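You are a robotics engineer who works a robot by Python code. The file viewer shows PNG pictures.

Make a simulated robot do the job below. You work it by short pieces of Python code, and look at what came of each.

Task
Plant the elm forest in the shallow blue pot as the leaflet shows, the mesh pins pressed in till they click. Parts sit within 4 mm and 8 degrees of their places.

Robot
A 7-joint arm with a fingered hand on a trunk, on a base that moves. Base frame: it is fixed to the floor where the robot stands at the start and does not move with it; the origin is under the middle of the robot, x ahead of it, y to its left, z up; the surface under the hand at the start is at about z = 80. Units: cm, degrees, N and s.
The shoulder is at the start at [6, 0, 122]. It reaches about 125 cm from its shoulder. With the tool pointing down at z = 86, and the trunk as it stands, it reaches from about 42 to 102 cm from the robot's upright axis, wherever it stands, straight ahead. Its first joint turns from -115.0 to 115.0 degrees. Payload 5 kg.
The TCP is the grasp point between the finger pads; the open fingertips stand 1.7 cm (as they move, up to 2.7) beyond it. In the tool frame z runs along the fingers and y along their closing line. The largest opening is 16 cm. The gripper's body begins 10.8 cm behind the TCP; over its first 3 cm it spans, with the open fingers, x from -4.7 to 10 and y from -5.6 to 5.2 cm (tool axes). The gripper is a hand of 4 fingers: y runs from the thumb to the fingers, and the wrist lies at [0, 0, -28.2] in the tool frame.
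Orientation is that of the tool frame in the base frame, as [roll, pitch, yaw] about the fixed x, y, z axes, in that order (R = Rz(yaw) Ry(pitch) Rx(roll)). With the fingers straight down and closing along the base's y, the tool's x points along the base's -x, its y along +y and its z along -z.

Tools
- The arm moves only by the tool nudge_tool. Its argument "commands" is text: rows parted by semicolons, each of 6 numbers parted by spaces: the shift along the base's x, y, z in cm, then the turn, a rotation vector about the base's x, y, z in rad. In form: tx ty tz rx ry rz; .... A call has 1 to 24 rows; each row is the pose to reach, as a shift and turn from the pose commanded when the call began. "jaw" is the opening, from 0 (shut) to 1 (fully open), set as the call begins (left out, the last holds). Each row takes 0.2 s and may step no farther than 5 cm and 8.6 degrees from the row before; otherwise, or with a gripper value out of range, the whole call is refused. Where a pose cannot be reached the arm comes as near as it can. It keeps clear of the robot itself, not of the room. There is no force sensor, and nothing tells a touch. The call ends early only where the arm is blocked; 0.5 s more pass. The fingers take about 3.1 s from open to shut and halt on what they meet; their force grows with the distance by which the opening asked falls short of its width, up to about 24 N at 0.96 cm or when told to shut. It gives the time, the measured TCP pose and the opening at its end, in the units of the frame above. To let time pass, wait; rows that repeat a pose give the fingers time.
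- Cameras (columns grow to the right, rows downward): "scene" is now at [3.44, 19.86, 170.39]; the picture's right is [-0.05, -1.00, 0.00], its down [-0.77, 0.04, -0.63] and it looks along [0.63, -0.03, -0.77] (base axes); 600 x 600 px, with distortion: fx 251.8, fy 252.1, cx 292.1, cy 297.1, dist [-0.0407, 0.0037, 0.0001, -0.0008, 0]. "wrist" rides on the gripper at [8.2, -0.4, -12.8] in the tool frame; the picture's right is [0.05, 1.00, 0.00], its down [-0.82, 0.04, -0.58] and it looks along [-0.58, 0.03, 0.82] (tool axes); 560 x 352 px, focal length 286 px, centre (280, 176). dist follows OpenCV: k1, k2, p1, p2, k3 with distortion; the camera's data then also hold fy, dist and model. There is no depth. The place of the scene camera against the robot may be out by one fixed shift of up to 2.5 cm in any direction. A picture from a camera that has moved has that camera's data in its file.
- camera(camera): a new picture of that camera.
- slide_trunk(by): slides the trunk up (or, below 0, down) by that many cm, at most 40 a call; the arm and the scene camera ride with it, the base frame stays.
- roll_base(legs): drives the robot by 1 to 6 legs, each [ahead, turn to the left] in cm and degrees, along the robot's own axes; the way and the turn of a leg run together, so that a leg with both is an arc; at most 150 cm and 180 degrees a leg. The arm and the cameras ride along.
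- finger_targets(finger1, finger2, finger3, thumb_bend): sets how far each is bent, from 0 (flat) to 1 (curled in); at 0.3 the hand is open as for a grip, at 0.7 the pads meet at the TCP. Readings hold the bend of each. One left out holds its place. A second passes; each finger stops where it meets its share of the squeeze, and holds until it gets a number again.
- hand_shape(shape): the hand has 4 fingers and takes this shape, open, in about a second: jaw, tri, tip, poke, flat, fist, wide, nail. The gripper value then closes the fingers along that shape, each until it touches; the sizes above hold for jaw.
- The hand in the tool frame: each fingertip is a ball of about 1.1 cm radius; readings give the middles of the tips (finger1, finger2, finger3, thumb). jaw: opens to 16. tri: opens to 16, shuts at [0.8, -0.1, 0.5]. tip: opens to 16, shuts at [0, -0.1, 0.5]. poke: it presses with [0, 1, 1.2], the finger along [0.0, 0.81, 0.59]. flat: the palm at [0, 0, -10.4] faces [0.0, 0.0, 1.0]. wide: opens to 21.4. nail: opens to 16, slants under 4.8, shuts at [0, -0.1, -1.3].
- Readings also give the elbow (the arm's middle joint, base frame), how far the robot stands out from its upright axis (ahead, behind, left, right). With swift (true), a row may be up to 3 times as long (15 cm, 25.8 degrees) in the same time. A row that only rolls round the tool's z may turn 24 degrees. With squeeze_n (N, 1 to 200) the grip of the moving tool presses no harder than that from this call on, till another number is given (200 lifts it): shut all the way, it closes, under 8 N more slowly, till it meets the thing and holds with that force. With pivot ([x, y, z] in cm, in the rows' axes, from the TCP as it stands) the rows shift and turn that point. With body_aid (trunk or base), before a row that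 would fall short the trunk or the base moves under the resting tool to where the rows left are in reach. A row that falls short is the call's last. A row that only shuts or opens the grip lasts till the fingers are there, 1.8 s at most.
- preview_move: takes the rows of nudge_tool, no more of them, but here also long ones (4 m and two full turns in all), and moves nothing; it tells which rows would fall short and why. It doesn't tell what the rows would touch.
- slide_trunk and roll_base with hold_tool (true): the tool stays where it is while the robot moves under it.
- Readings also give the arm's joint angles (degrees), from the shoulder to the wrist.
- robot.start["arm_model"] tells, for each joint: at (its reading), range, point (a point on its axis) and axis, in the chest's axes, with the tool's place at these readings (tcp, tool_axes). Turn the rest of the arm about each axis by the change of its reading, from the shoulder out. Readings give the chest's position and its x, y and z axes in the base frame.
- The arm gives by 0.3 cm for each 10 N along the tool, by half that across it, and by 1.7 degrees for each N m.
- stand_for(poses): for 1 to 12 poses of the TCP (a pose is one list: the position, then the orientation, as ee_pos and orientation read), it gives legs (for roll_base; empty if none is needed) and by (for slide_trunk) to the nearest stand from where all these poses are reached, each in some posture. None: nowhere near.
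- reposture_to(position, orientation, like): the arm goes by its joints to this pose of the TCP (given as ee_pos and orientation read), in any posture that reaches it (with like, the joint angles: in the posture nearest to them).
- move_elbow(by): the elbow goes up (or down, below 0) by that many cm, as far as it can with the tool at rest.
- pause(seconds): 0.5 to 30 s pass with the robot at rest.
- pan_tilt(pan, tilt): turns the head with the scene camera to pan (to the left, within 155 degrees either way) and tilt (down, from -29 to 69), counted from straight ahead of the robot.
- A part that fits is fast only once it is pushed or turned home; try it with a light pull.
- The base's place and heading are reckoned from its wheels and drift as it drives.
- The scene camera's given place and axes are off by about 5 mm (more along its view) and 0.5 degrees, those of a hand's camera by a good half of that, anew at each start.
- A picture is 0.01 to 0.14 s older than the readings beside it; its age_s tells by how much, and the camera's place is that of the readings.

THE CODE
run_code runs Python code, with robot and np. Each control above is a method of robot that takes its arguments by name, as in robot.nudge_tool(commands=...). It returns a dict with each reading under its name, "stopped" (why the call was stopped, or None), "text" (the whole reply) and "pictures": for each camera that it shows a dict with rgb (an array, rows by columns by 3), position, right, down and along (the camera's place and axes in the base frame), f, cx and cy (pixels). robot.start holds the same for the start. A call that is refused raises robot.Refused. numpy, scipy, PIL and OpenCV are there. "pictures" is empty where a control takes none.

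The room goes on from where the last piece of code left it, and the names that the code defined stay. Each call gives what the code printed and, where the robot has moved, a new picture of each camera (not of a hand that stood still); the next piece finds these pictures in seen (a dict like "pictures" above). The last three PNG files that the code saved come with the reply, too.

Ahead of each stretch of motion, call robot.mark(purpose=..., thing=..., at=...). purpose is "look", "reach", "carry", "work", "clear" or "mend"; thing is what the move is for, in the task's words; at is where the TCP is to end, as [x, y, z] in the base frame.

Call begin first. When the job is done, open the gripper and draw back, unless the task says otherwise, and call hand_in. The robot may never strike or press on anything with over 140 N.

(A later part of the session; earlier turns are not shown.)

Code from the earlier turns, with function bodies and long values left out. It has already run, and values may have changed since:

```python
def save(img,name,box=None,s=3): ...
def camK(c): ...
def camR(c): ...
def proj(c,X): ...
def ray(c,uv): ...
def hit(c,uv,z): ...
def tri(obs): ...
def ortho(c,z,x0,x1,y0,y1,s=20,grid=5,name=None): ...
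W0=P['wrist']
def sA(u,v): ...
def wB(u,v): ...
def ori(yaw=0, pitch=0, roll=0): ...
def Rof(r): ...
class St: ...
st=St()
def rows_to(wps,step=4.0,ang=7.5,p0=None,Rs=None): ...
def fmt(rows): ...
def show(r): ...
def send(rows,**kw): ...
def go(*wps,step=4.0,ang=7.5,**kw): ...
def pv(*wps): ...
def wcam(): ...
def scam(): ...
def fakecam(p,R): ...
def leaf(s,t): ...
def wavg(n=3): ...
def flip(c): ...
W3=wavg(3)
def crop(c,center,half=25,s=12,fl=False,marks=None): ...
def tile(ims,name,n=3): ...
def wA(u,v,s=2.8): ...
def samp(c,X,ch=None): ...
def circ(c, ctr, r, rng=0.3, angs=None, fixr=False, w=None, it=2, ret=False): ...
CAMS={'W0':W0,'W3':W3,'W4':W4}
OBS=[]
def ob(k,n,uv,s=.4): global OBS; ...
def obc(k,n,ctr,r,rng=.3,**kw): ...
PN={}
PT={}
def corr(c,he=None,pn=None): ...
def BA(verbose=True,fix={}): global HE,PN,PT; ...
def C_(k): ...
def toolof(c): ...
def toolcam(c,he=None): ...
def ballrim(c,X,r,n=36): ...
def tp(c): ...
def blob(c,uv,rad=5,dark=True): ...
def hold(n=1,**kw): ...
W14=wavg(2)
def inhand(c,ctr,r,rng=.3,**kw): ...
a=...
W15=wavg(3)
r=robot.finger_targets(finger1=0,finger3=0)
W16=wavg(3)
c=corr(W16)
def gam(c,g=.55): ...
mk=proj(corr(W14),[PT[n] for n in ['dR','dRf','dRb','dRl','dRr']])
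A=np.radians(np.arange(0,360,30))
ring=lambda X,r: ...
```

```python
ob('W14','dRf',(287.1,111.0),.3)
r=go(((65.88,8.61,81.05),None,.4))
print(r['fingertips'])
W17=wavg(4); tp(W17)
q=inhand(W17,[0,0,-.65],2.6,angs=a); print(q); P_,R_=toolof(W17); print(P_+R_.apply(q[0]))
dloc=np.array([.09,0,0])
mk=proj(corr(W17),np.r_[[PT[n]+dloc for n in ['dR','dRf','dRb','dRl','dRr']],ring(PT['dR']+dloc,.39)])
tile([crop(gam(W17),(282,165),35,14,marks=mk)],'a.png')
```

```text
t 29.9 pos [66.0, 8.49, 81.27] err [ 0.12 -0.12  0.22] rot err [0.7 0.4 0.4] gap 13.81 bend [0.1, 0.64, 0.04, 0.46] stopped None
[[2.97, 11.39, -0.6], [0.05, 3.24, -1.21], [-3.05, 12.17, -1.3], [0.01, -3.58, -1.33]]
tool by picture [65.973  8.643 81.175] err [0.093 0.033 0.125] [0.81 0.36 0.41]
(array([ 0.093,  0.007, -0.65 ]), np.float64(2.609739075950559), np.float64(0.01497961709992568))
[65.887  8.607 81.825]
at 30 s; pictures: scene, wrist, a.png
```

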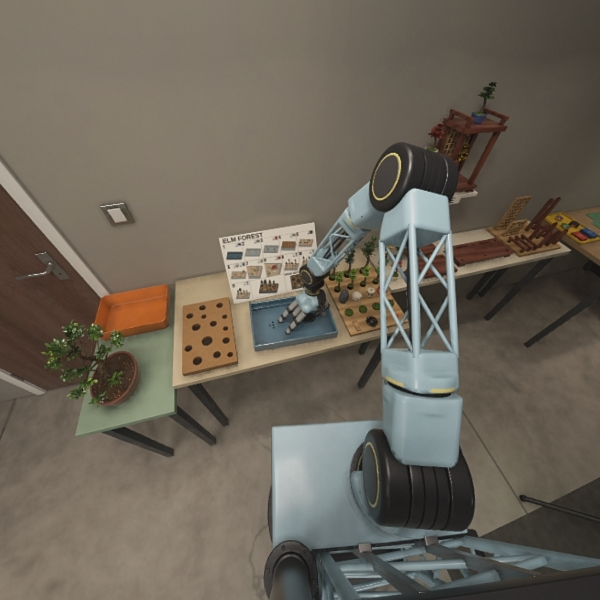

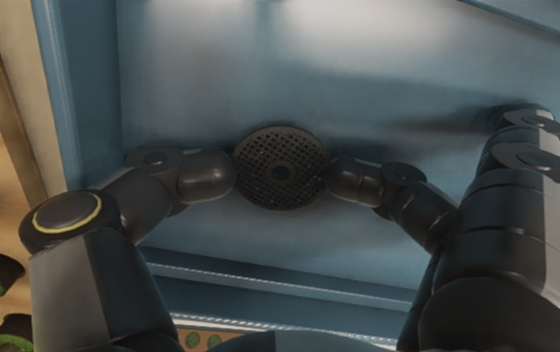

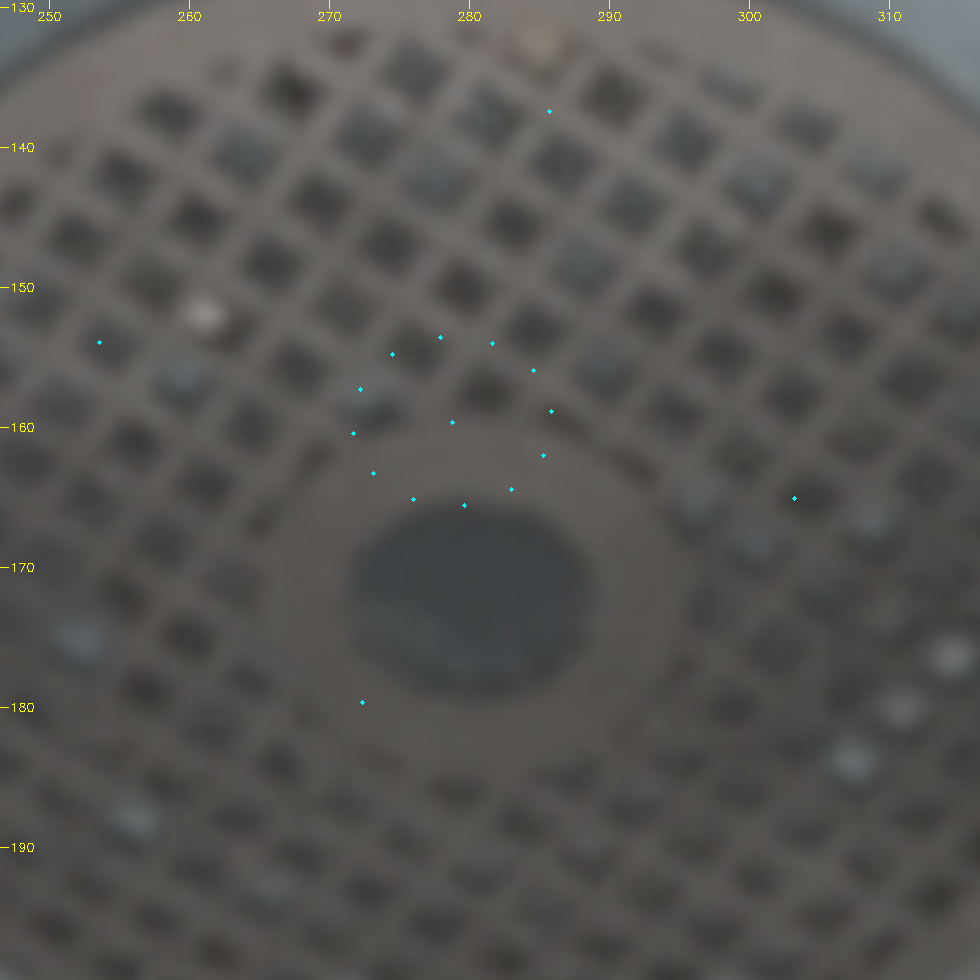

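```python
robot.mark(purpose='clear',thing='first mesh',at=[65.9,8.5,88])
r=send([(np.array([65.86,8.58,81.2]),st.R)]*3,jaw=0.328,squeeze_n=10)
print(r['fingertips'])
r=go(((65.86,8.58,83),None,1),((65.0,7.5,88.5),None,3))
print(r['fingertips'])
W18=wavg(3); tp(W18)
q=circ(corr(W18),[65.85,8.5,80.95],2.6,.5); print(q)
mk=proj(corr(W18),np.r_[[PT[n]+dloc for n in ['dR','dRf','dRb','dRl','dRr']],ring(PT['dR']+dloc,.39)])
tile([crop(gam(W18),mk[0],40,12,marks=mk)],'a.png')
```

```text
t 31.0 pos [65.93, 8.54, 81.41] err [ 0.07 -0.04  0.21] rot err [ 0.1 -0.1 -0.1] gap 4.9 bend [0.09, 0.62, 0.04, 0.5] stopped None
[[2.96, 11.56, -0.62], [0.05, 3.46, -1.12], [-3.01, 12.23, -1.24], [-0.01, -3.73, -1.11]]
t 32.3 pos [65.09, 7.27, 88.55] err [ 0.09 -0.23  0.05] rot err [ 0.1 -0.4  0. ] gap 5.19 bend [0.02, 0.6, 0.02, 0.45] stopped None
[[2.95, 12.35, -1.32], [0.01, 3.7, -0.74], [-3.01, 12.45, -1.56], [0.03, -3.87, -1.09]]
tool by picture [65.105  7.315 88.52 ] err [ 0.105 -0.185  0.02 ] [ 0.31 -0.21 -0.01]
(array([65.773,  8.598, 80.95 ]), np.float64(2.6128992997238), np.float64(0.005510518083715832))
at 32 s; pictures: scene, wrist, a.png
```

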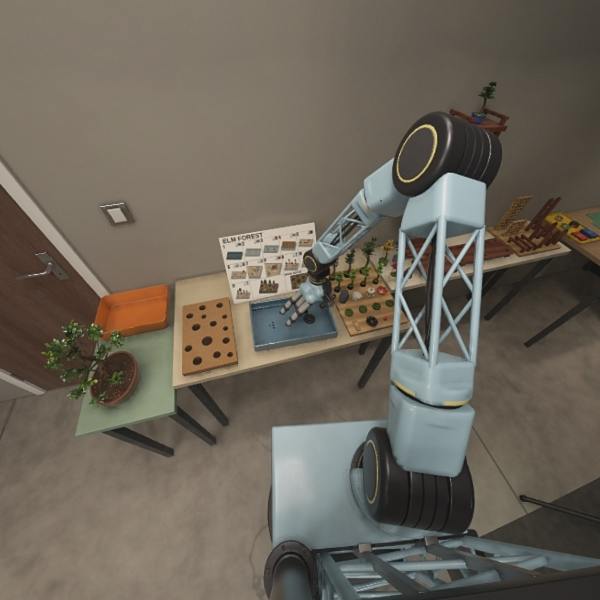

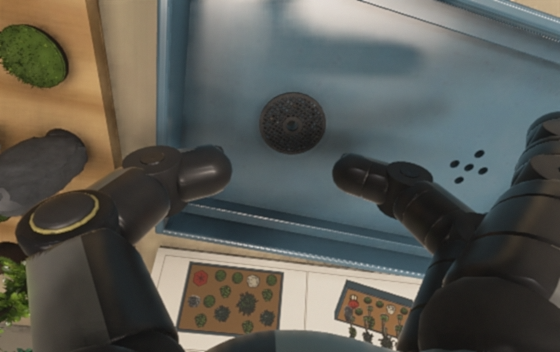

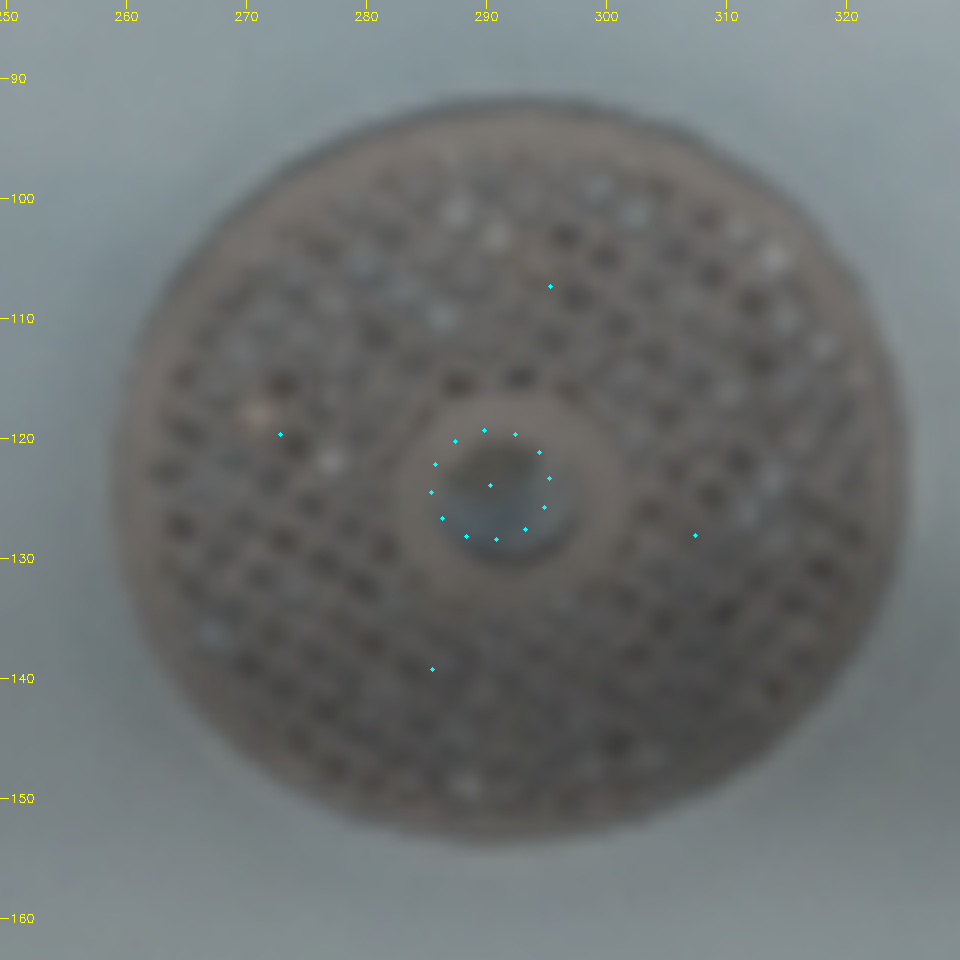

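```python
CAMS['W18']=W18
L0={'dL':(379.1,55.7),'dLf':(380,45.4),'dLb':(378,65.7),'dLl':(389,54.6),'dLr':(369.3,56.7)}
for n,uv in L0.items():
    ob('W0',n,blob(W0,uv,4)); X=hit(C_('W0'),uv,80.72); ob('W18',n,blob(W18,proj(C_('W18'),X),6))
BA(['d','mesh'])
print(st.last['joint angles'])
pv(((62.25,-17.75,88),ori(55)),((62.25,-17.75,81.4),ori(55)),((62.25,-17.75,88),ori(55)),((63.5,5,88),ori(120)),((63.6,24.3,88),ori(172)),((63.6,24.3,81.1),ori(172)))
pv(((63,-5,90),ori(-80)),((62.25,-17.75,88),ori(-170)),((62.25,-17.75,88),ori(-212)),((62.25,-17.75,81.4),ori(-212)),((62.25,-17.75,88),ori(-212)),((63.6,24.3,88),ori(-172)),((63.6,24.3,81.1),ori(-172)))
```

```text
HE [-0.01 -0.21 -0.16] [ 0.04 -0.07  0.21] sd [0.14 0.22 0.27] [0.15 0.15 0.2 ] rms 0.55
dL [63.57 24.32 80.78] [0.16 0.18 0.38]
dLb [64.96 24.51 80.78] [0.17 0.18 0.38]
dLf [62.19 24.15 80.74] [0.16 0.18 0.37]
dLl [63.37 25.71 80.78] [0.16 0.18 0.37]
dLr [63.77 22.96 80.74] [0.16 0.17 0.38]
dR [65.8   8.46 80.75] [0.12 0.13 0.34]
dRb [67.18  8.65 80.76] [0.12 0.13 0.34]
dRf [64.41  8.26 80.76] [0.12 0.13 0.34]
dRl [65.6   9.85 80.76] [0.12 0.14 0.34]
dRr [65.99  7.07 80.76] [0.12 0.13 0.34]
mesh1 [ 60.75 -10.92  81.93] [0.12 0.12 0.33]
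mesh2 [ 62.21 -17.82  81.86] [0.12 0.12 0.35]
  outlier W7 mesh2 [-0.3  1.1]
[11.6, 43.6, 23.1, 114.1, -34.1, 28.7, -73.8]
would fall short: row 5, 6 (row 5: joint 7 at its end (1 is at the shoulder); short by 4.1 cm and 11.0 degrees; another posture of the arm reaches the last pose; with body_aid the robot looks for a place from which the rows are in reach)
fingertips at the last pose, as now bent (base frame): [[64.9, 11.5, 82.6], [63.2, 20.6, 82.0], [59.0, 12.4, 82.7], [64.2, 28.0, 82.3]]
would fall short: row 2, 3, 4, 5, 6, 7 (row 2: joint 7 at its end (1 is at the shoulder); short by 2.9 cm and 62.0 degrees; another posture of the arm reaches the last pose; with body_aid the robot looks for a place from which the rows are in reach)
fingertips at the last pose, as now bent (base frame): [[68.4, 12.4, 82.6], [64.2, 20.6, 82.0], [62.4, 11.5, 82.7], [63.1, 28.0, 82.3]]
at 32 s; pictures: scene, wrist
```

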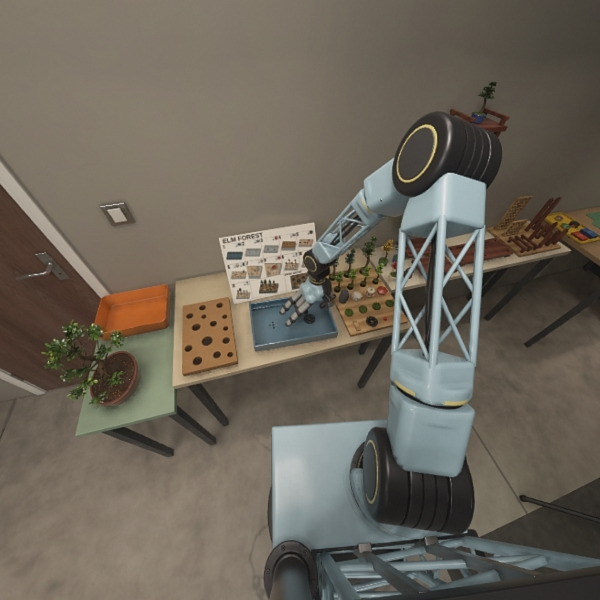

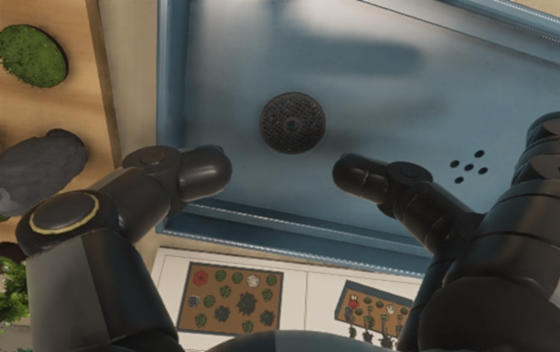

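```python
st.yaw=20
def pvy(*wps):
    s='; '.join(' '.join('%.4f'%v for v in np.r_[np.array(p)-st.p,0,0,np.radians(y-st.yaw)]) for p,y in wps)
    print(robot.preview_move(commands=s)['text'])
pvy(((63,-5,90),-80),((62.25,-17.75,88),-170),((62.25,-17.75,88),-212),((62.25,-17.75,81.4),-212),((62.25,-17.75,88),-212),((63.6,24.3,88),-172),((63.6,24.3,81.1),-172))
```

```text
every row is in reach
fingertips at the last pose, as now bent (base frame): [[68.4, 12.4, 82.6], [64.2, 20.6, 82.0], [62.4, 11.5, 82.7], [63.1, 28.0, 82.3]]
at 32 s; pictures: scene, wrist
```

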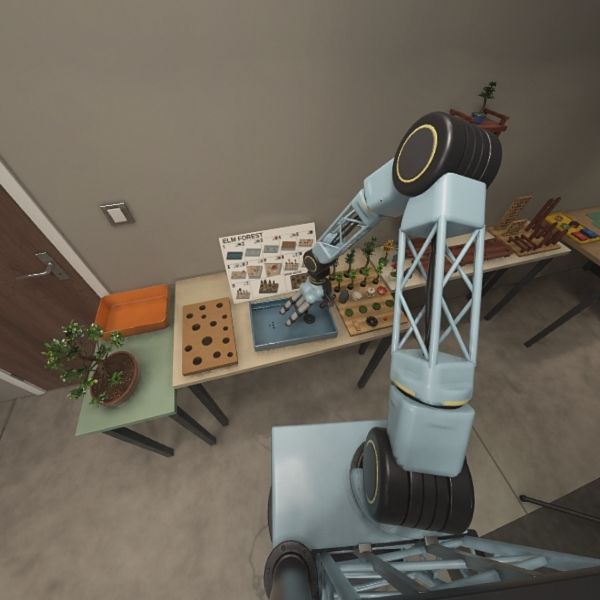

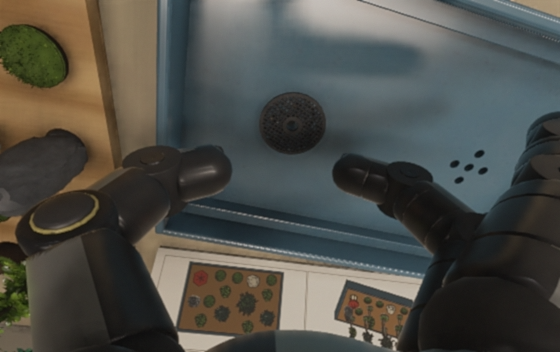

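```python
def rowsy(wps,step=4.,ang=20):
    p=st.p.copy(); y=st.yaw; out=[]
    for w in wps:
        q=np.array(w[0],float); Y=y if len(w)<2 or w[1] is None else w[1]; s=w[2] if len(w)>2 else step
        n=max(1,int(np.ceil(np.linalg.norm(q-p)/s-1e-6)),int(np.ceil(abs(Y-y)/ang-1e-6)))
        out+=[(p+(q-p)*i/n,y+(Y-y)*i/n) for i in range(1,n+1)]; p,y=q,Y
    return out
def goy(*wps,step=4.,ang=20,**kw):
    rows=rowsy(wps,step,ang)
    while rows:
        ch,rows=rows[:24],rows[24:]
        s='; '.join(' '.join('%.4f'%v for v in np.r_[p-st.p,0,0,np.radians(y-st.yaw)]) for p,y in ch)
        r=robot.nudge_tool(commands=s,**kw); kw={}
        st.p,st.yaw=ch[-1]; st.R=ori(st.yaw); st.last=r; st.log.append((st.p.copy(),st.R,r)); show(r)
        if r['stopped']: print(r['text']); break
    return r
robot.mark(purpose='reach',thing='second mesh',at=[62.2,-17.8,81.5])
try:
    r=goy(((60,-1,92),-60),((60,-12,91),-160),((62.25,-17.8,85.5),-212))
except robot.Refused as ex:
    print('refused',ex); r=None
if r:
    print(r['fingertips'],r['joint angles'])
    W19=wavg(3); tp(W19); save(flip(W19),'a.png',None,2.8)
```

```text
refused row 1 steps farther than a row can; nothing moved
at 32 s; pictures: scene, wrist
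```

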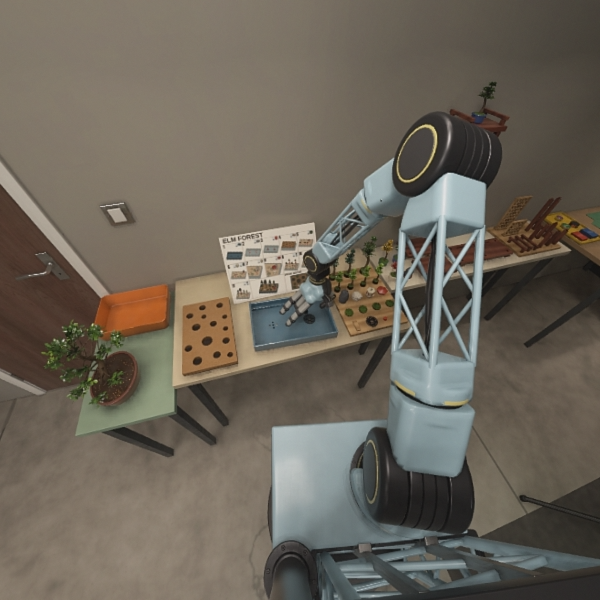

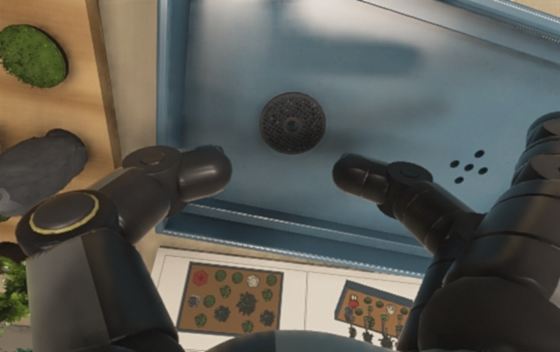

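```python
r=goy(((60,-1,92),-55),((60,-12,91),-155),((62.25,-17.8,85.5),-212),ang=14.5,swift=True)
print(r['fingertips'],r['joint angles'])
W19=wavg(3); tp(W19); save(flip(W19),'a.png',None,2.8)
```

```text
t 36.2 pos [62.44, -17.98, 85.71] err [ 0.19 -0.18  0.21] rot err [ 0.  -0.1 -0.3] gap 5.21 bend [0.02, 0.6, 0.02, 0.44] stopped None
[[2.99, 12.42, -1.51], [0.01, 3.7, -0.74], [-3.01, 12.45, -1.56], [0.0, -3.89, -1.05]] [-2.9, 47.4, -25.6, 113.7, 42.1, 28.4, 68.9]
tool by picture [ 62.409 -17.998  85.689] err [ 0.159 -0.198  0.189] [-0.13  0.11 -0.4 ]
at 36 s; pictures: scene, wrist, a.png
```

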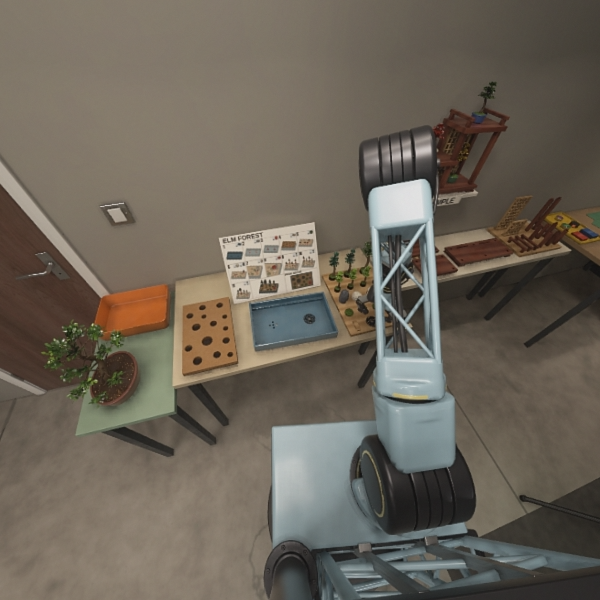

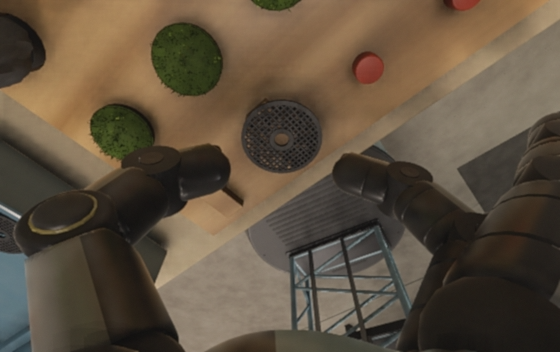

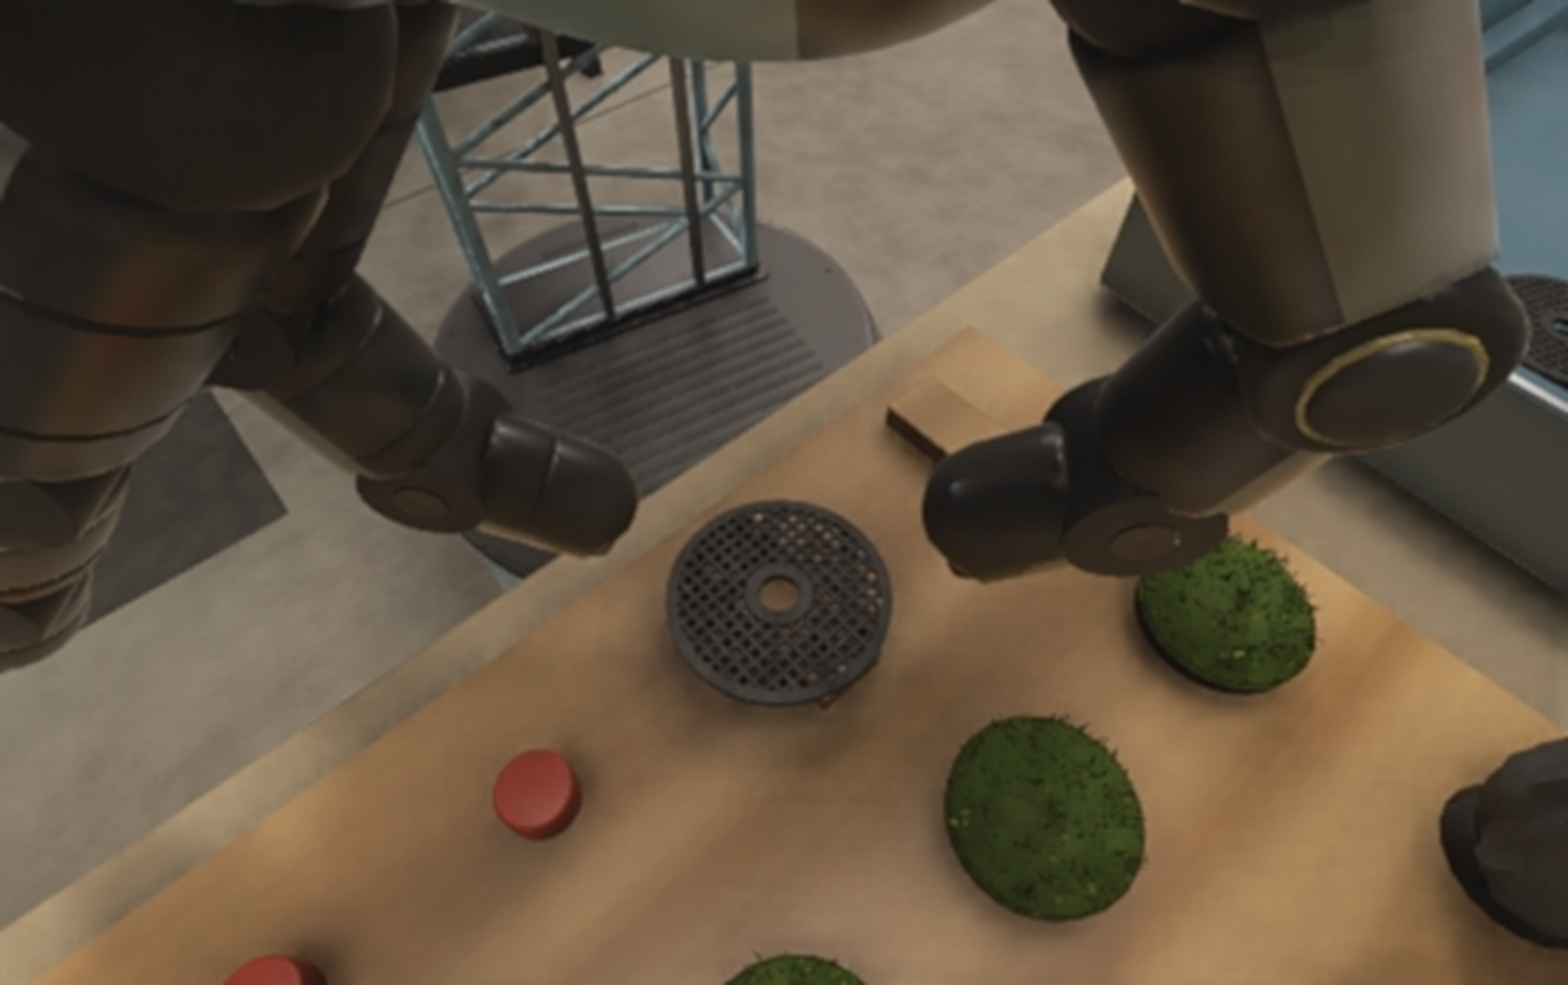

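```python
CAMS['W19']=W19
print(obc('W19','mesh2',hit(C_('W19'),wA(778,595),81.87),.43,.25))
ob('W19','boardFL',wA(971,327),1.)
tile([crop(W19,wA(537,793),22,14),crop(W19,wA(971,335),22,14),crop(W3,wA(1154,733),22,14),crop(W3,wA(1312,763),22,14),crop(W0,wB(1366,811),22,14),crop(W19,wA(900,420),22,14)],'a.png')
BA(['d','mesh','board'])
```

```text
(array([ 62.098, -17.83 ,  81.87 ]), np.float64(0.5880601233224182), np.float64(0.06399348320613168))
HE [-0.12 -0.18 -0.14] [-0.02  0.01  0.22] sd [0.07 0.19 0.26] [0.12 0.12 0.14] rms 0.55
boardFL [56.59 -7.79 81.19] [0.08 0.08 0.35]
dL [63.64 24.29 80.8 ] [0.12 0.14 0.37]
dLb [65.04 24.49 80.8 ] [0.12 0.14 0.37]
dLf [62.26 24.13 80.76] [0.11 0.14 0.37]
dLl [63.44 25.69 80.8 ] [0.12 0.14 0.37]
dLr [63.85 22.93 80.76] [0.11 0.13 0.37]
dR [65.87  8.44 80.81] [0.08 0.08 0.33]
dRb [67.26  8.62 80.82] [0.08 0.08 0.33]
dRf [64.48  8.22 80.83] [0.08 0.06 0.33]
dRl [65.67  9.83 80.82] [0.08 0.08 0.33]
dRr [66.07  7.04 80.81] [0.08 0.08 0.33]
mesh1 [ 60.84 -10.94  81.95] [0.06 0.04 0.33]
mesh2 [ 62.31 -17.83  81.86] [0.04 0.05 0.34]
  outlier W7 mesh2 [-0.3  1.1]
at 36 s; pictures: a.png
```

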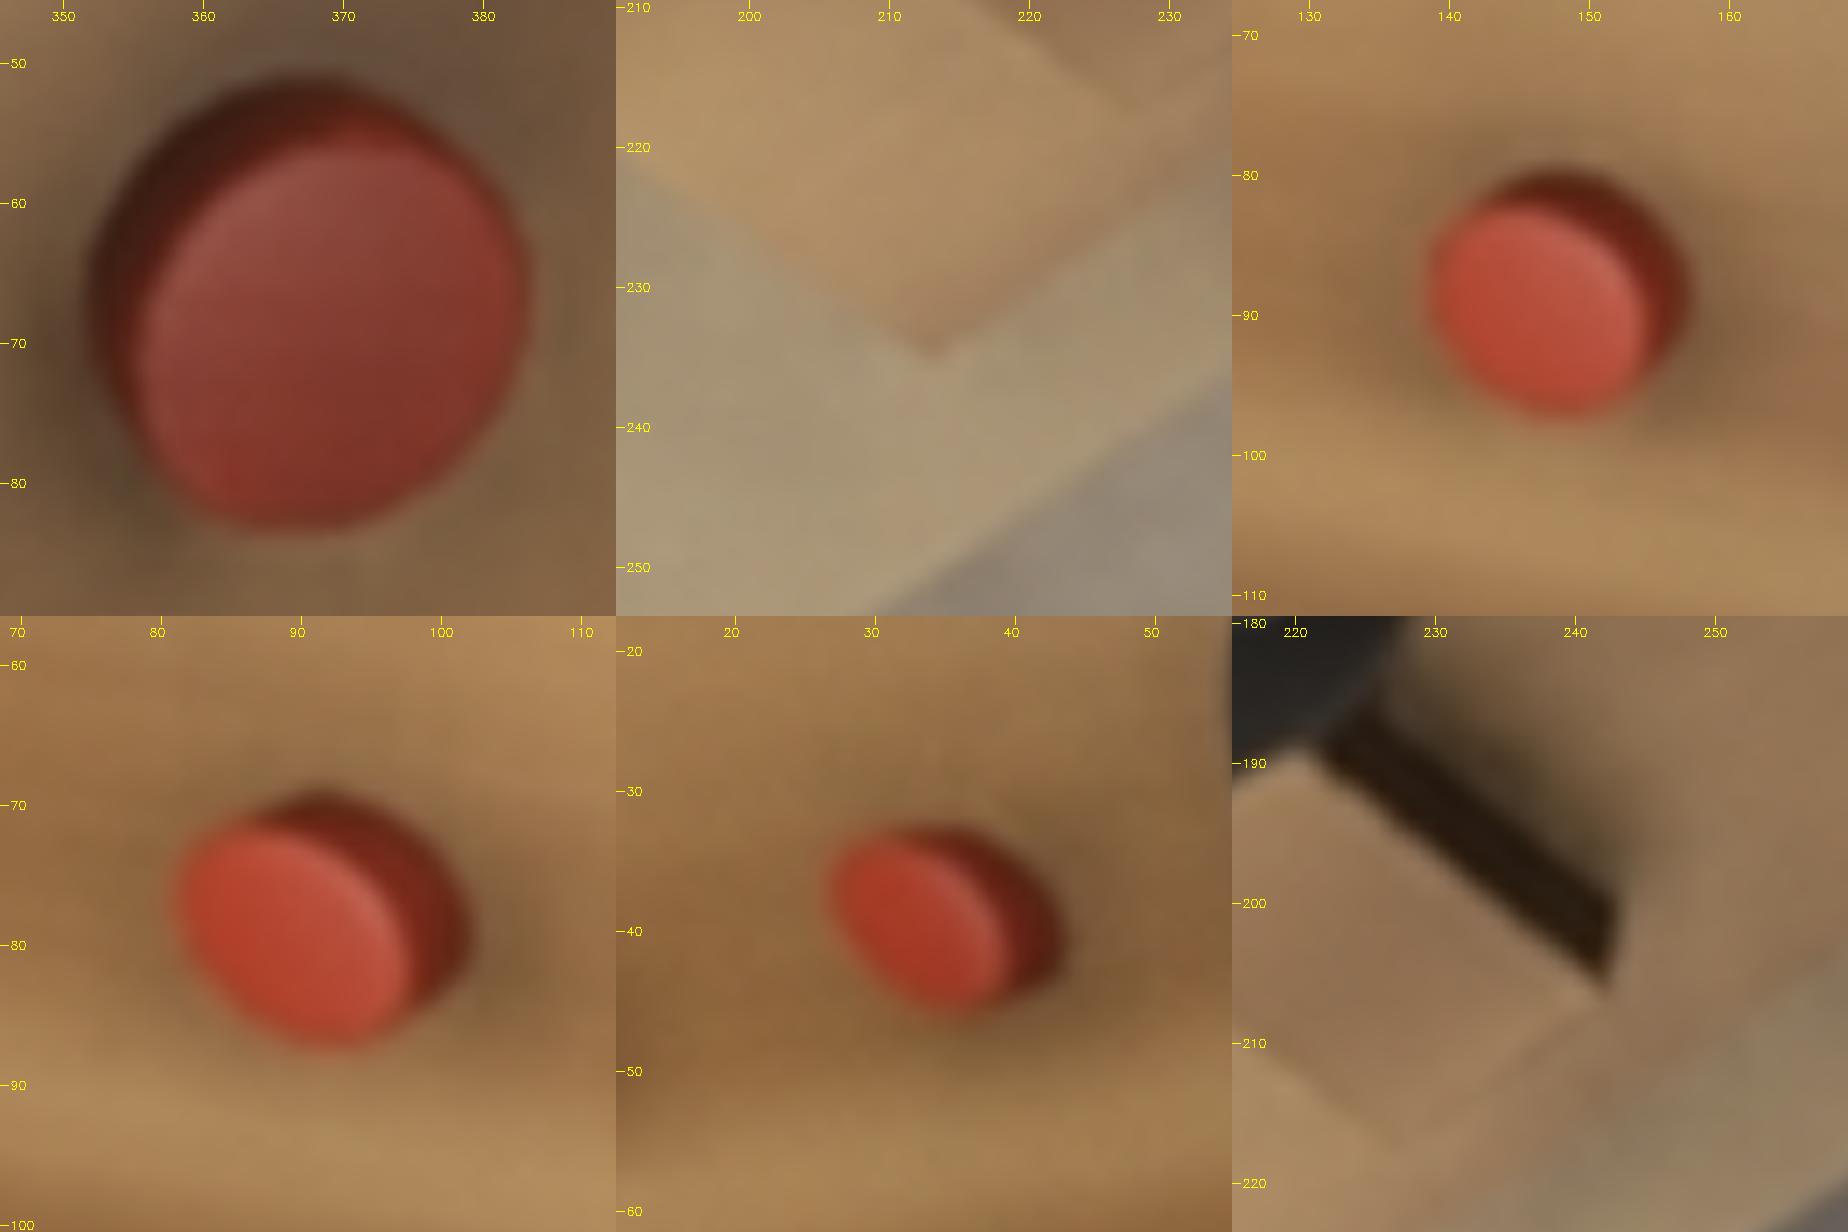

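```python
print(obc('W19','mesh2',hit(C_('W19'),wA(778,595),81.8),2.6,.25,w=[1,1,0]))
print(circ(C_('W19'),hit(C_('W19'),wA(778,595),81.8),.42,.15,w=[-1,-1,0]))
ob('W19','boardFL',(214,235.7),.6)
ob('W19','pin1',(369.3,69.6),.4);ob('W3','pin1',(146.3,89.8),.4);ob('W0','pin1',(33.2,39.6),.4)
ob('W19','standT',(242.5,206.7),.5);ob('W19','standB',(243.5,199.5),.7)
BA(['dR','mesh','board','pin','stand'])
print(circ(C_('W19'),PT['pin1'],.85,.2,angs=np.arange(100,260,6)),hit(C_('W3'),(89.5,79.6),PT['pin1'][2]))
m2=circ(corr(W19),PT['mesh2'],2.6,.25,w=[1,1,0]); print(m2)
```

```text
(array([ 61.856, -17.75 ,  81.8  ]), np.float64(2.696887157916633), np.float64(0.020213224054983936))
(array([ 62.074, -17.753,  81.8  ]), np.float64(0.41974086013045325), np.float64(0.007966790265205276))
HE [-0.07 -0.22 -0.16] [-0.01 -0.12  0.11] sd [0.06 0.2  0.26] [0.12 0.12 0.14] rms 0.57
boardFL [56.54 -7.88 81.25] [0.07 0.07 0.35]
dR [65.82  8.36 80.8 ] [0.07 0.08 0.33]
dRb [67.2   8.54 80.81] [0.07 0.08 0.33]
dRf [64.43  8.17 80.8 ] [0.07 0.06 0.33]
dRl [65.62  9.74 80.81] [0.08 0.08 0.33]
dRr [66.01  6.96 80.81] [0.07 0.07 0.33]
mesh1 [ 60.78 -11.    82.02] [0.05 0.04 0.33]
mesh2 [ 62.22 -17.86  82.01] [0.04 0.05 0.34]
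pin1 [ 63.57 -24.27  81.98] [0.05 0.08 0.35]
standB [ 58.59 -12.33  81.15] [0.06 0.05 0.35]
standT [ 58.54 -12.37  81.93] [0.06 0.05 0.34]
  outlier W7 mesh2 [-0.3  1.3]
(array([ 63.56 , -24.276,  81.978]), np.float64(0.7818799837501306), np.float64(0.003292299681904143)) [ 64.738 -29.634  81.978]
(array([ 62.234, -17.846,  82.006]), np.float64(2.6640273225082027), np.float64(0.02362289315244359))
at 36 s; pictures: none, as the robot has not moved
```

```python
obc('W19','mesh2',[62.1,-17.78,81.9],.42,.15,w=[-1,-1,0])
BA(['dR','mesh','board','pin','stand'])
m2=circ(corr(W19),PT['mesh2'],.42,.15,w=[-1,-1,0]); print(m2)
tgt=(m2[0]+PT['mesh2'])/2
off=np.array([.17,-.17]); p=tgt[:2]-off*.7
r=goy(((p[0],p[1],82.9),None,1.4))
W20=wavg(2); tp(W20); print(r['fingertips'])
print(circ(corr(W20),PT['mesh2'],.42,.2,w=[-1,-1,0]))
save(flip(W20),'a.png',(130,60,430,290),4)
```

```text
HE [-0.06 -0.22 -0.16] [-0.01 -0.12  0.1 ] sd [0.06 0.2  0.26] [0.12 0.12 0.14] rms 0.57
boardFL [56.54 -7.88 81.25] [0.07 0.07 0.35]
dR [65.82  8.36 80.8 ] [0.07 0.08 0.33]
dRb [67.2   8.54 80.81] [0.07 0.08 0.33]
dRf [64.43  8.17 80.79] [0.07 0.06 0.33]
dRl [65.62  9.74 80.8 ] [0.08 0.08 0.33]
dRr [66.01  6.96 80.81] [0.07 0.07 0.33]
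mesh1 [ 60.78 -11.    82.02] [0.05 0.04 0.33]
mesh2 [ 62.22 -17.86  82.01] [0.04 0.05 0.34]
pin1 [ 63.57 -24.27  81.98] [0.05 0.08 0.35]
standB [ 58.58 -12.33  81.14] [0.06 0.05 0.35]
standT [ 58.54 -12.37  81.92] [0.06 0.05 0.34]
  outlier W7 mesh2 [-0.3  1.3]
(array([ 62.233, -17.85 ,  82.007]), np.float64(0.41329210623479096), np.float64(0.007399671261968999))
t 36.9 pos [62.32, -17.83, 83.0] err [ 0.21 -0.09  0.1 ] rot err [-0.1  0.1 -0.1] gap 5.21 bend [0.02, 0.6, 0.02, 0.44] stopped None
tool by picture [ 62.18  -17.86   82.906] err [ 0.072 -0.124  0.006] [-0.16  0.1   0.05]
[[2.99, 12.42, -1.51], [0.01, 3.7, -0.74], [-3.01, 12.45, -1.56], [0.0, -3.89, -1.05]]
(array([ 62.191, -17.828,  82.007]), np.float64(0.4114735647851143), np.float64(0.010902827926793313))
at 37 s; pictures: scene, wrist, a.png
```

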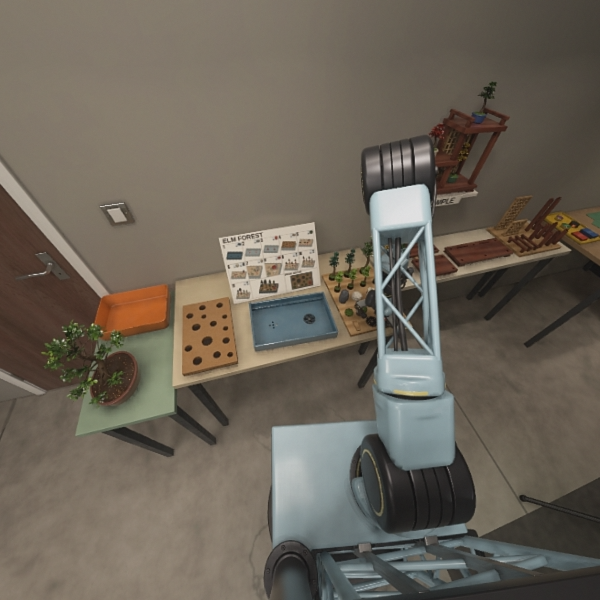

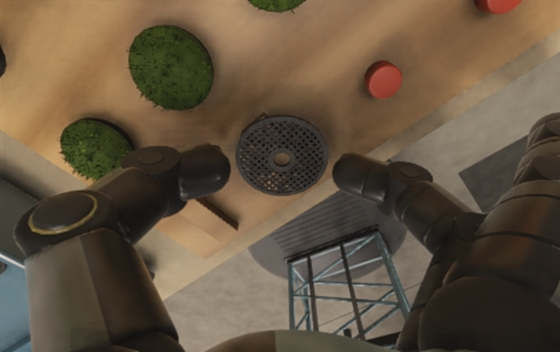

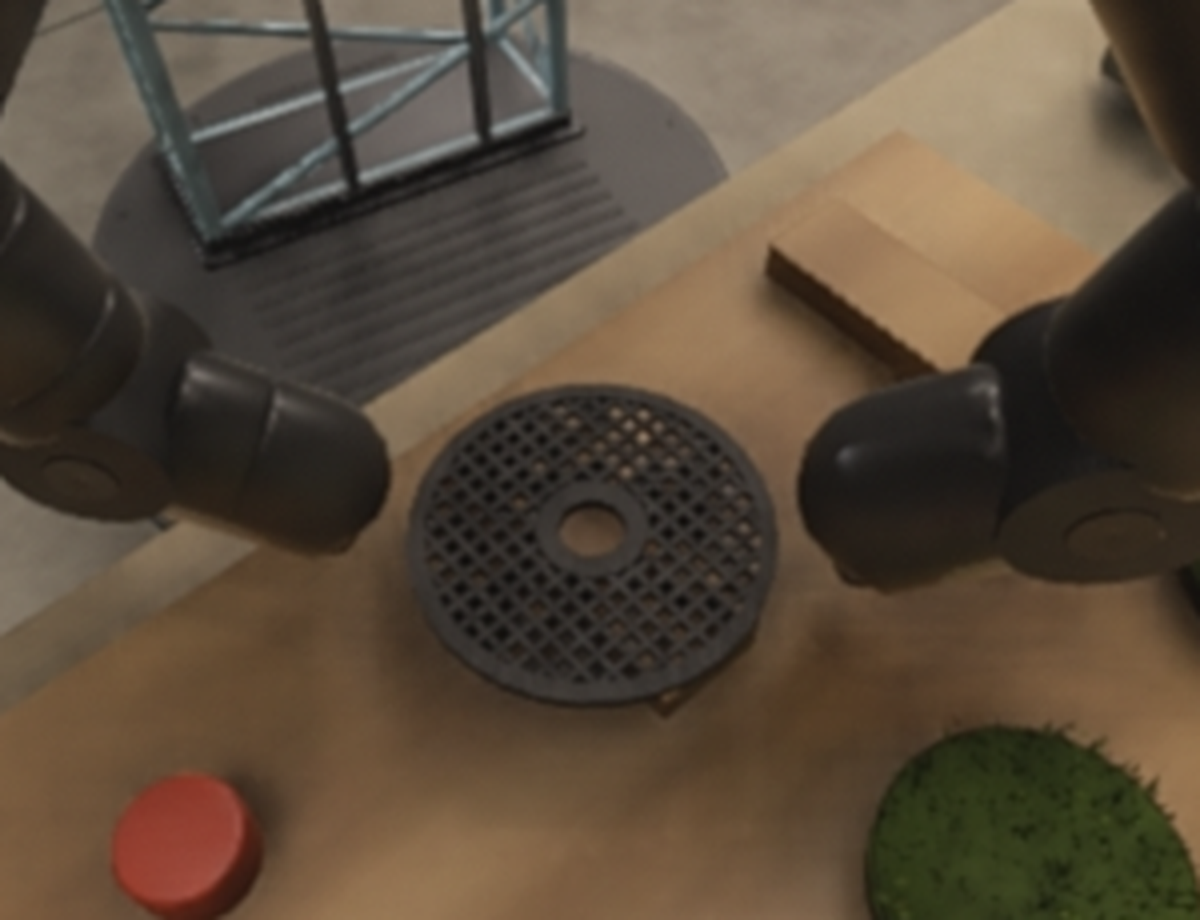

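```python
r=goy(((p[0],p[1],81.5),None,.7))
r=send([(np.array([p[0],p[1],81.35]),st.R)]*4,jaw=0,squeeze_n=5); print(r['fingertips'])
robot.mark(purpose='carry',thing='second mesh',at=[63.6,24.3,81.2])
r=goy(((p[0],p[1],83.2),None,.65)); print(r['fingertips'])
W21=wavg(1); tp(W21)
print(inhand(W21,[0,0,-.65],2.6,angs=a))
save(flip(W21),'a.png',(130,60,430,290),4)
```

```text
t 37.7 pos [62.27, -17.83, 81.89] err [ 0.16 -0.09  0.39] rot err [-0.1 -0.2 -0.1] gap 5.16 bend [0.02, 0.6, 0.02, 0.43] stopped None
t 39.0 pos [62.26, -17.94, 81.74] err [ 0.15 -0.2   0.39] rot err [-0.1 -0.1 -0.1] gap 4.9 bend [0.14, 0.62, 0.15, 0.46] stopped None
[[2.99, 11.07, -0.35], [-0.02, 3.41, -1.14], [-2.95, 10.91, -0.25], [0.03, -3.69, -1.3]]
t 40.1 pos [62.12, -17.71, 83.32] err [0.01 0.03 0.12] rot err [-0.1 -0.  -0.1] gap 4.9 bend [0.18, 0.62, 0.22, 0.46] stopped None
[[3.0, 10.63, 0.0], [-0.02, 3.41, -1.14], [-3.05, 10.15, 0.19], [0.03, -3.69, -1.3]]
tool by picture [ 62.041 -17.927  83.181] err [-0.067 -0.19  -0.019] [-0.2   0.08 -0.06]
(array([-0.023, -0.057, -0.65 ]), np.float64(2.611845887199263), np.float64(0.021553208459400786))
at 40 s; pictures: scene, wrist, a.png
```

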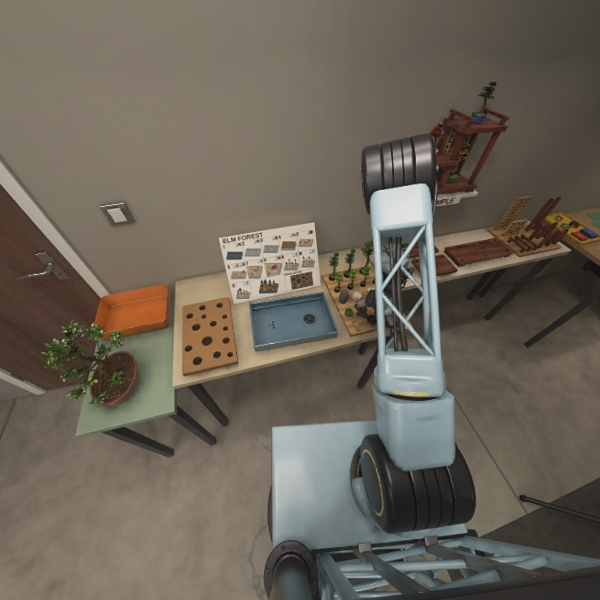

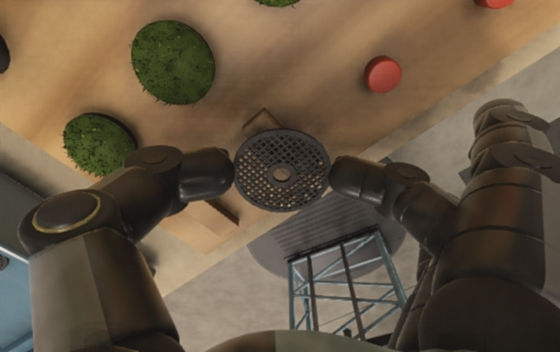

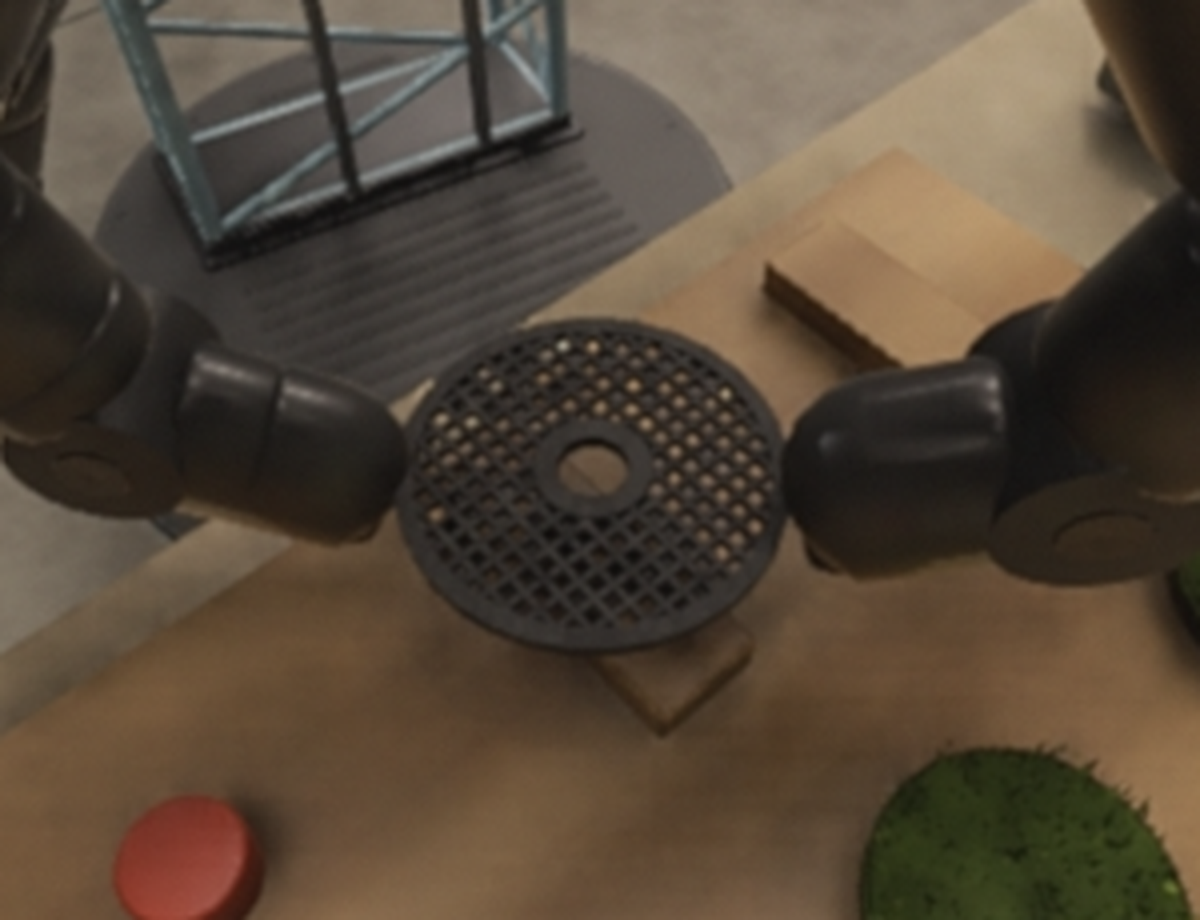

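```python
r=goy(((62.2,-17,86.5),None,1.8),((62.4,-11,88.6),-205,3.2),((63,19,88.6),-176,3.6),((63.2,24.2,87.8),-172,2.7),ang=8)
r=robot.finger_targets(finger1=0,finger3=0); show(r); print(r['fingertips'])
W22=wavg(3); tp(W22); CAMS['W22']=W22
print(inhand(W22,[0,0,-.65],2.6,angs=a))
mk=proj(corr(W22),[PT[n] for n in L0])
tile([crop(gam(W22),mk[0],35,14,marks=mk)],'a.png')
```

```text
t 43.8 pos [63.31, 24.3, 87.68] err [ 0.11  0.1  -0.12] rot err [ 0.1 -0.1  0. ] gap 4.9 bend [0.18, 0.62, 0.22, 0.46] stopped None
t 44.7 pos [63.33, 24.32, 87.67] err [ 0.13  0.12 -0.13] rot err [ 0.1 -0.1  0. ] gap 13.84 bend [0.11, 0.62, 0.14, 0.46] stopped None
[[2.97, 11.36, -0.61], [-0.02, 3.41, -1.14], [-3.05, 10.99, -0.33], [0.03, -3.69, -1.3]]
tool by picture [63.312 24.3   87.627] err [ 0.112  0.1   -0.173] [-0.03 -0.06 -0.2 ]
(array([ 0.196, -0.063, -0.65 ]), np.float64(2.481027293817967), np.float64(0.020592627615649395))
at 45 s; pictures: scene, wrist, a.png
```

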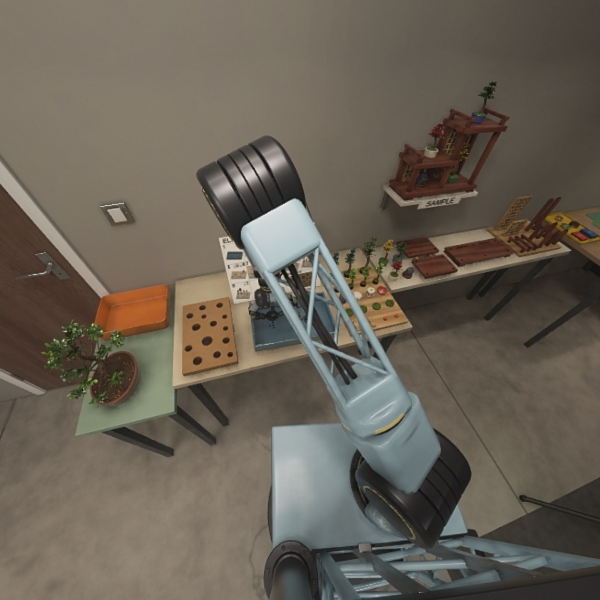

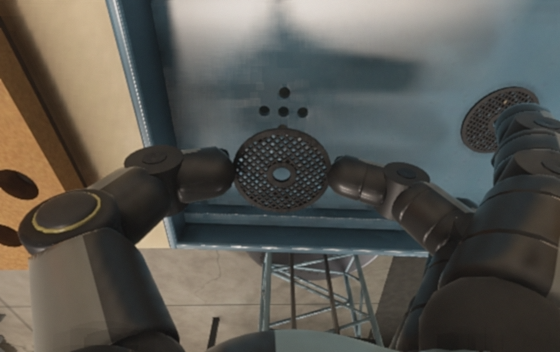

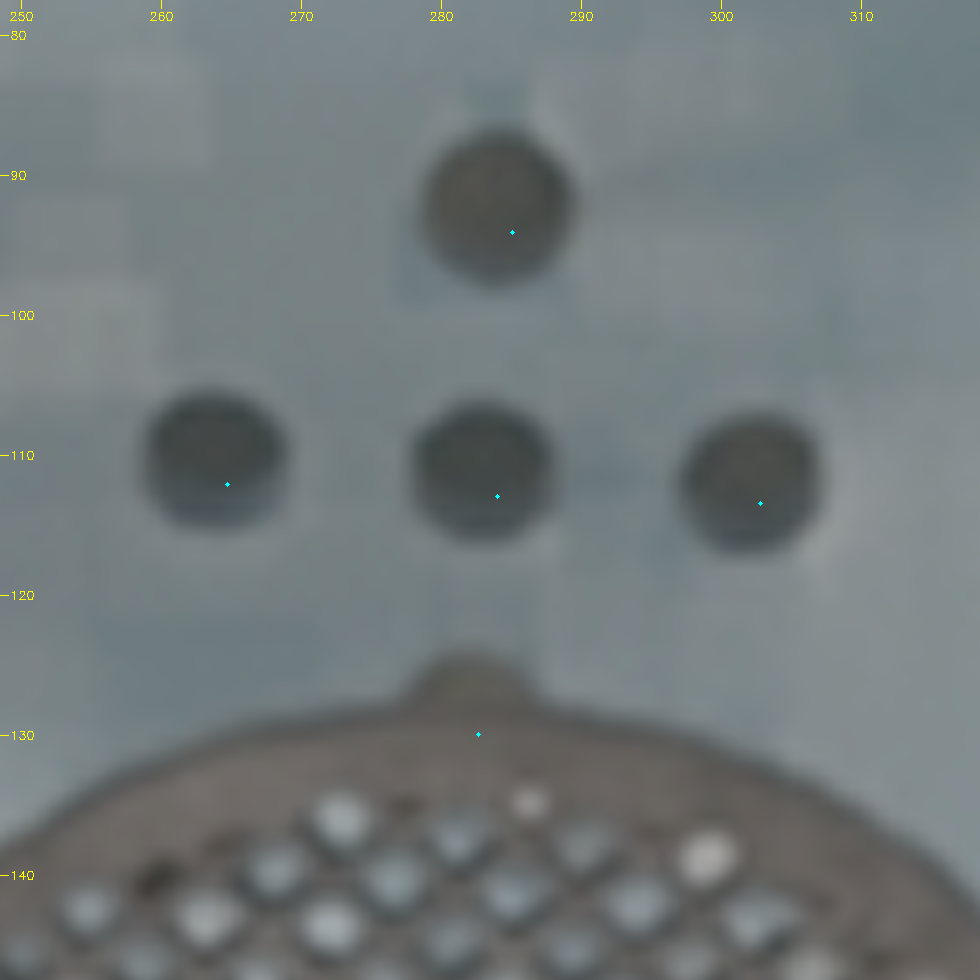

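```python
for n in ['dL','dLb','dLl','dLr']:
    X=hit(corr(W22),blob(W22,proj(corr(W22),PT[n])+[-1,-2],7),80.8); q=obc('W22',n,X,.39,.12); print(n,q)
BA(['dR','dL','board','pin'])
dl=hit(corr(W22),[o[2] for o in OBS if o[0]=='W22' and o[1]=='dL'][0],PT['dL'][2]); print('local',dl)
q1=inhand(W22,[0,0,-.65],2.6,.15,angs=a,w=[1,1,1],ret=True); q2=inhand(W22,[0,0,-.65],.43,.15,w=[-1,-1,-1]); print(q1[:3],q2)
tile([crop(gam(W22),(282,170),55,9,marks=q1[3])],'a.png')
```

```text
dL (array([63.547, 24.179, 80.8  ]), np.float64(0.36191668004096333), np.float64(0.019658644195884895))
dLb (array([64.876, 24.36 , 80.8  ]), np.float64(0.38741550298919936), np.float64(0.017316331799572482))
dLl (array([63.331, 25.573, 80.8  ]), np.float64(0.3649522522552114), np.float64(0.029979771195016824))
dLr (array([63.702, 22.788, 80.8  ]), np.float64(0.3795444291555347), np.float64(0.014033376424074151))
HE [-0.05 -0.19 -0.15] [ 0.   -0.17  0.16] sd [0.05 0.19 0.26] [0.12 0.11 0.12] rms 0.57
boardFL [56.56 -7.86 81.26] [0.04 0.07 0.33]
dL [63.68 24.3  80.65] [0.05 0.05 0.34]
dLb [65.05 24.47 80.69] [0.05 0.05 0.34]
dLf [62.27 24.1  80.66] [0.06 0.1  0.36]
dLl [63.47 25.7  80.65] [0.05 0.05 0.34]
dLr [63.85 22.89 80.68] [0.05 0.04 0.34]
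dR [65.86  8.38 80.8 ] [0.05 0.06 0.33]
dRb [67.24  8.56 80.81] [0.05 0.06 0.33]
dRf [64.47  8.19 80.79] [0.04 0.05 0.32]
dRl [65.66  9.77 80.8 ] [0.05 0.07 0.33]
dRr [66.05  6.98 80.8 ] [0.04 0.06 0.32]
pin1 [ 63.56 -24.24  82.  ] [0.05 0.06 0.33]
  outlier W7 mesh2 [-0.3  1.3]
local [63.703 24.308 80.647]
(array([ 0.112, -0.047, -0.65 ]), np.float64(2.5196031381600776), np.float64(0.016016528522046825)) (array([-0.007, -0.05 , -0.65 ]), np.float64(0.4101414947553725), np.float64(0.014670738600328803))
at 45 s; pictures: a.png
```

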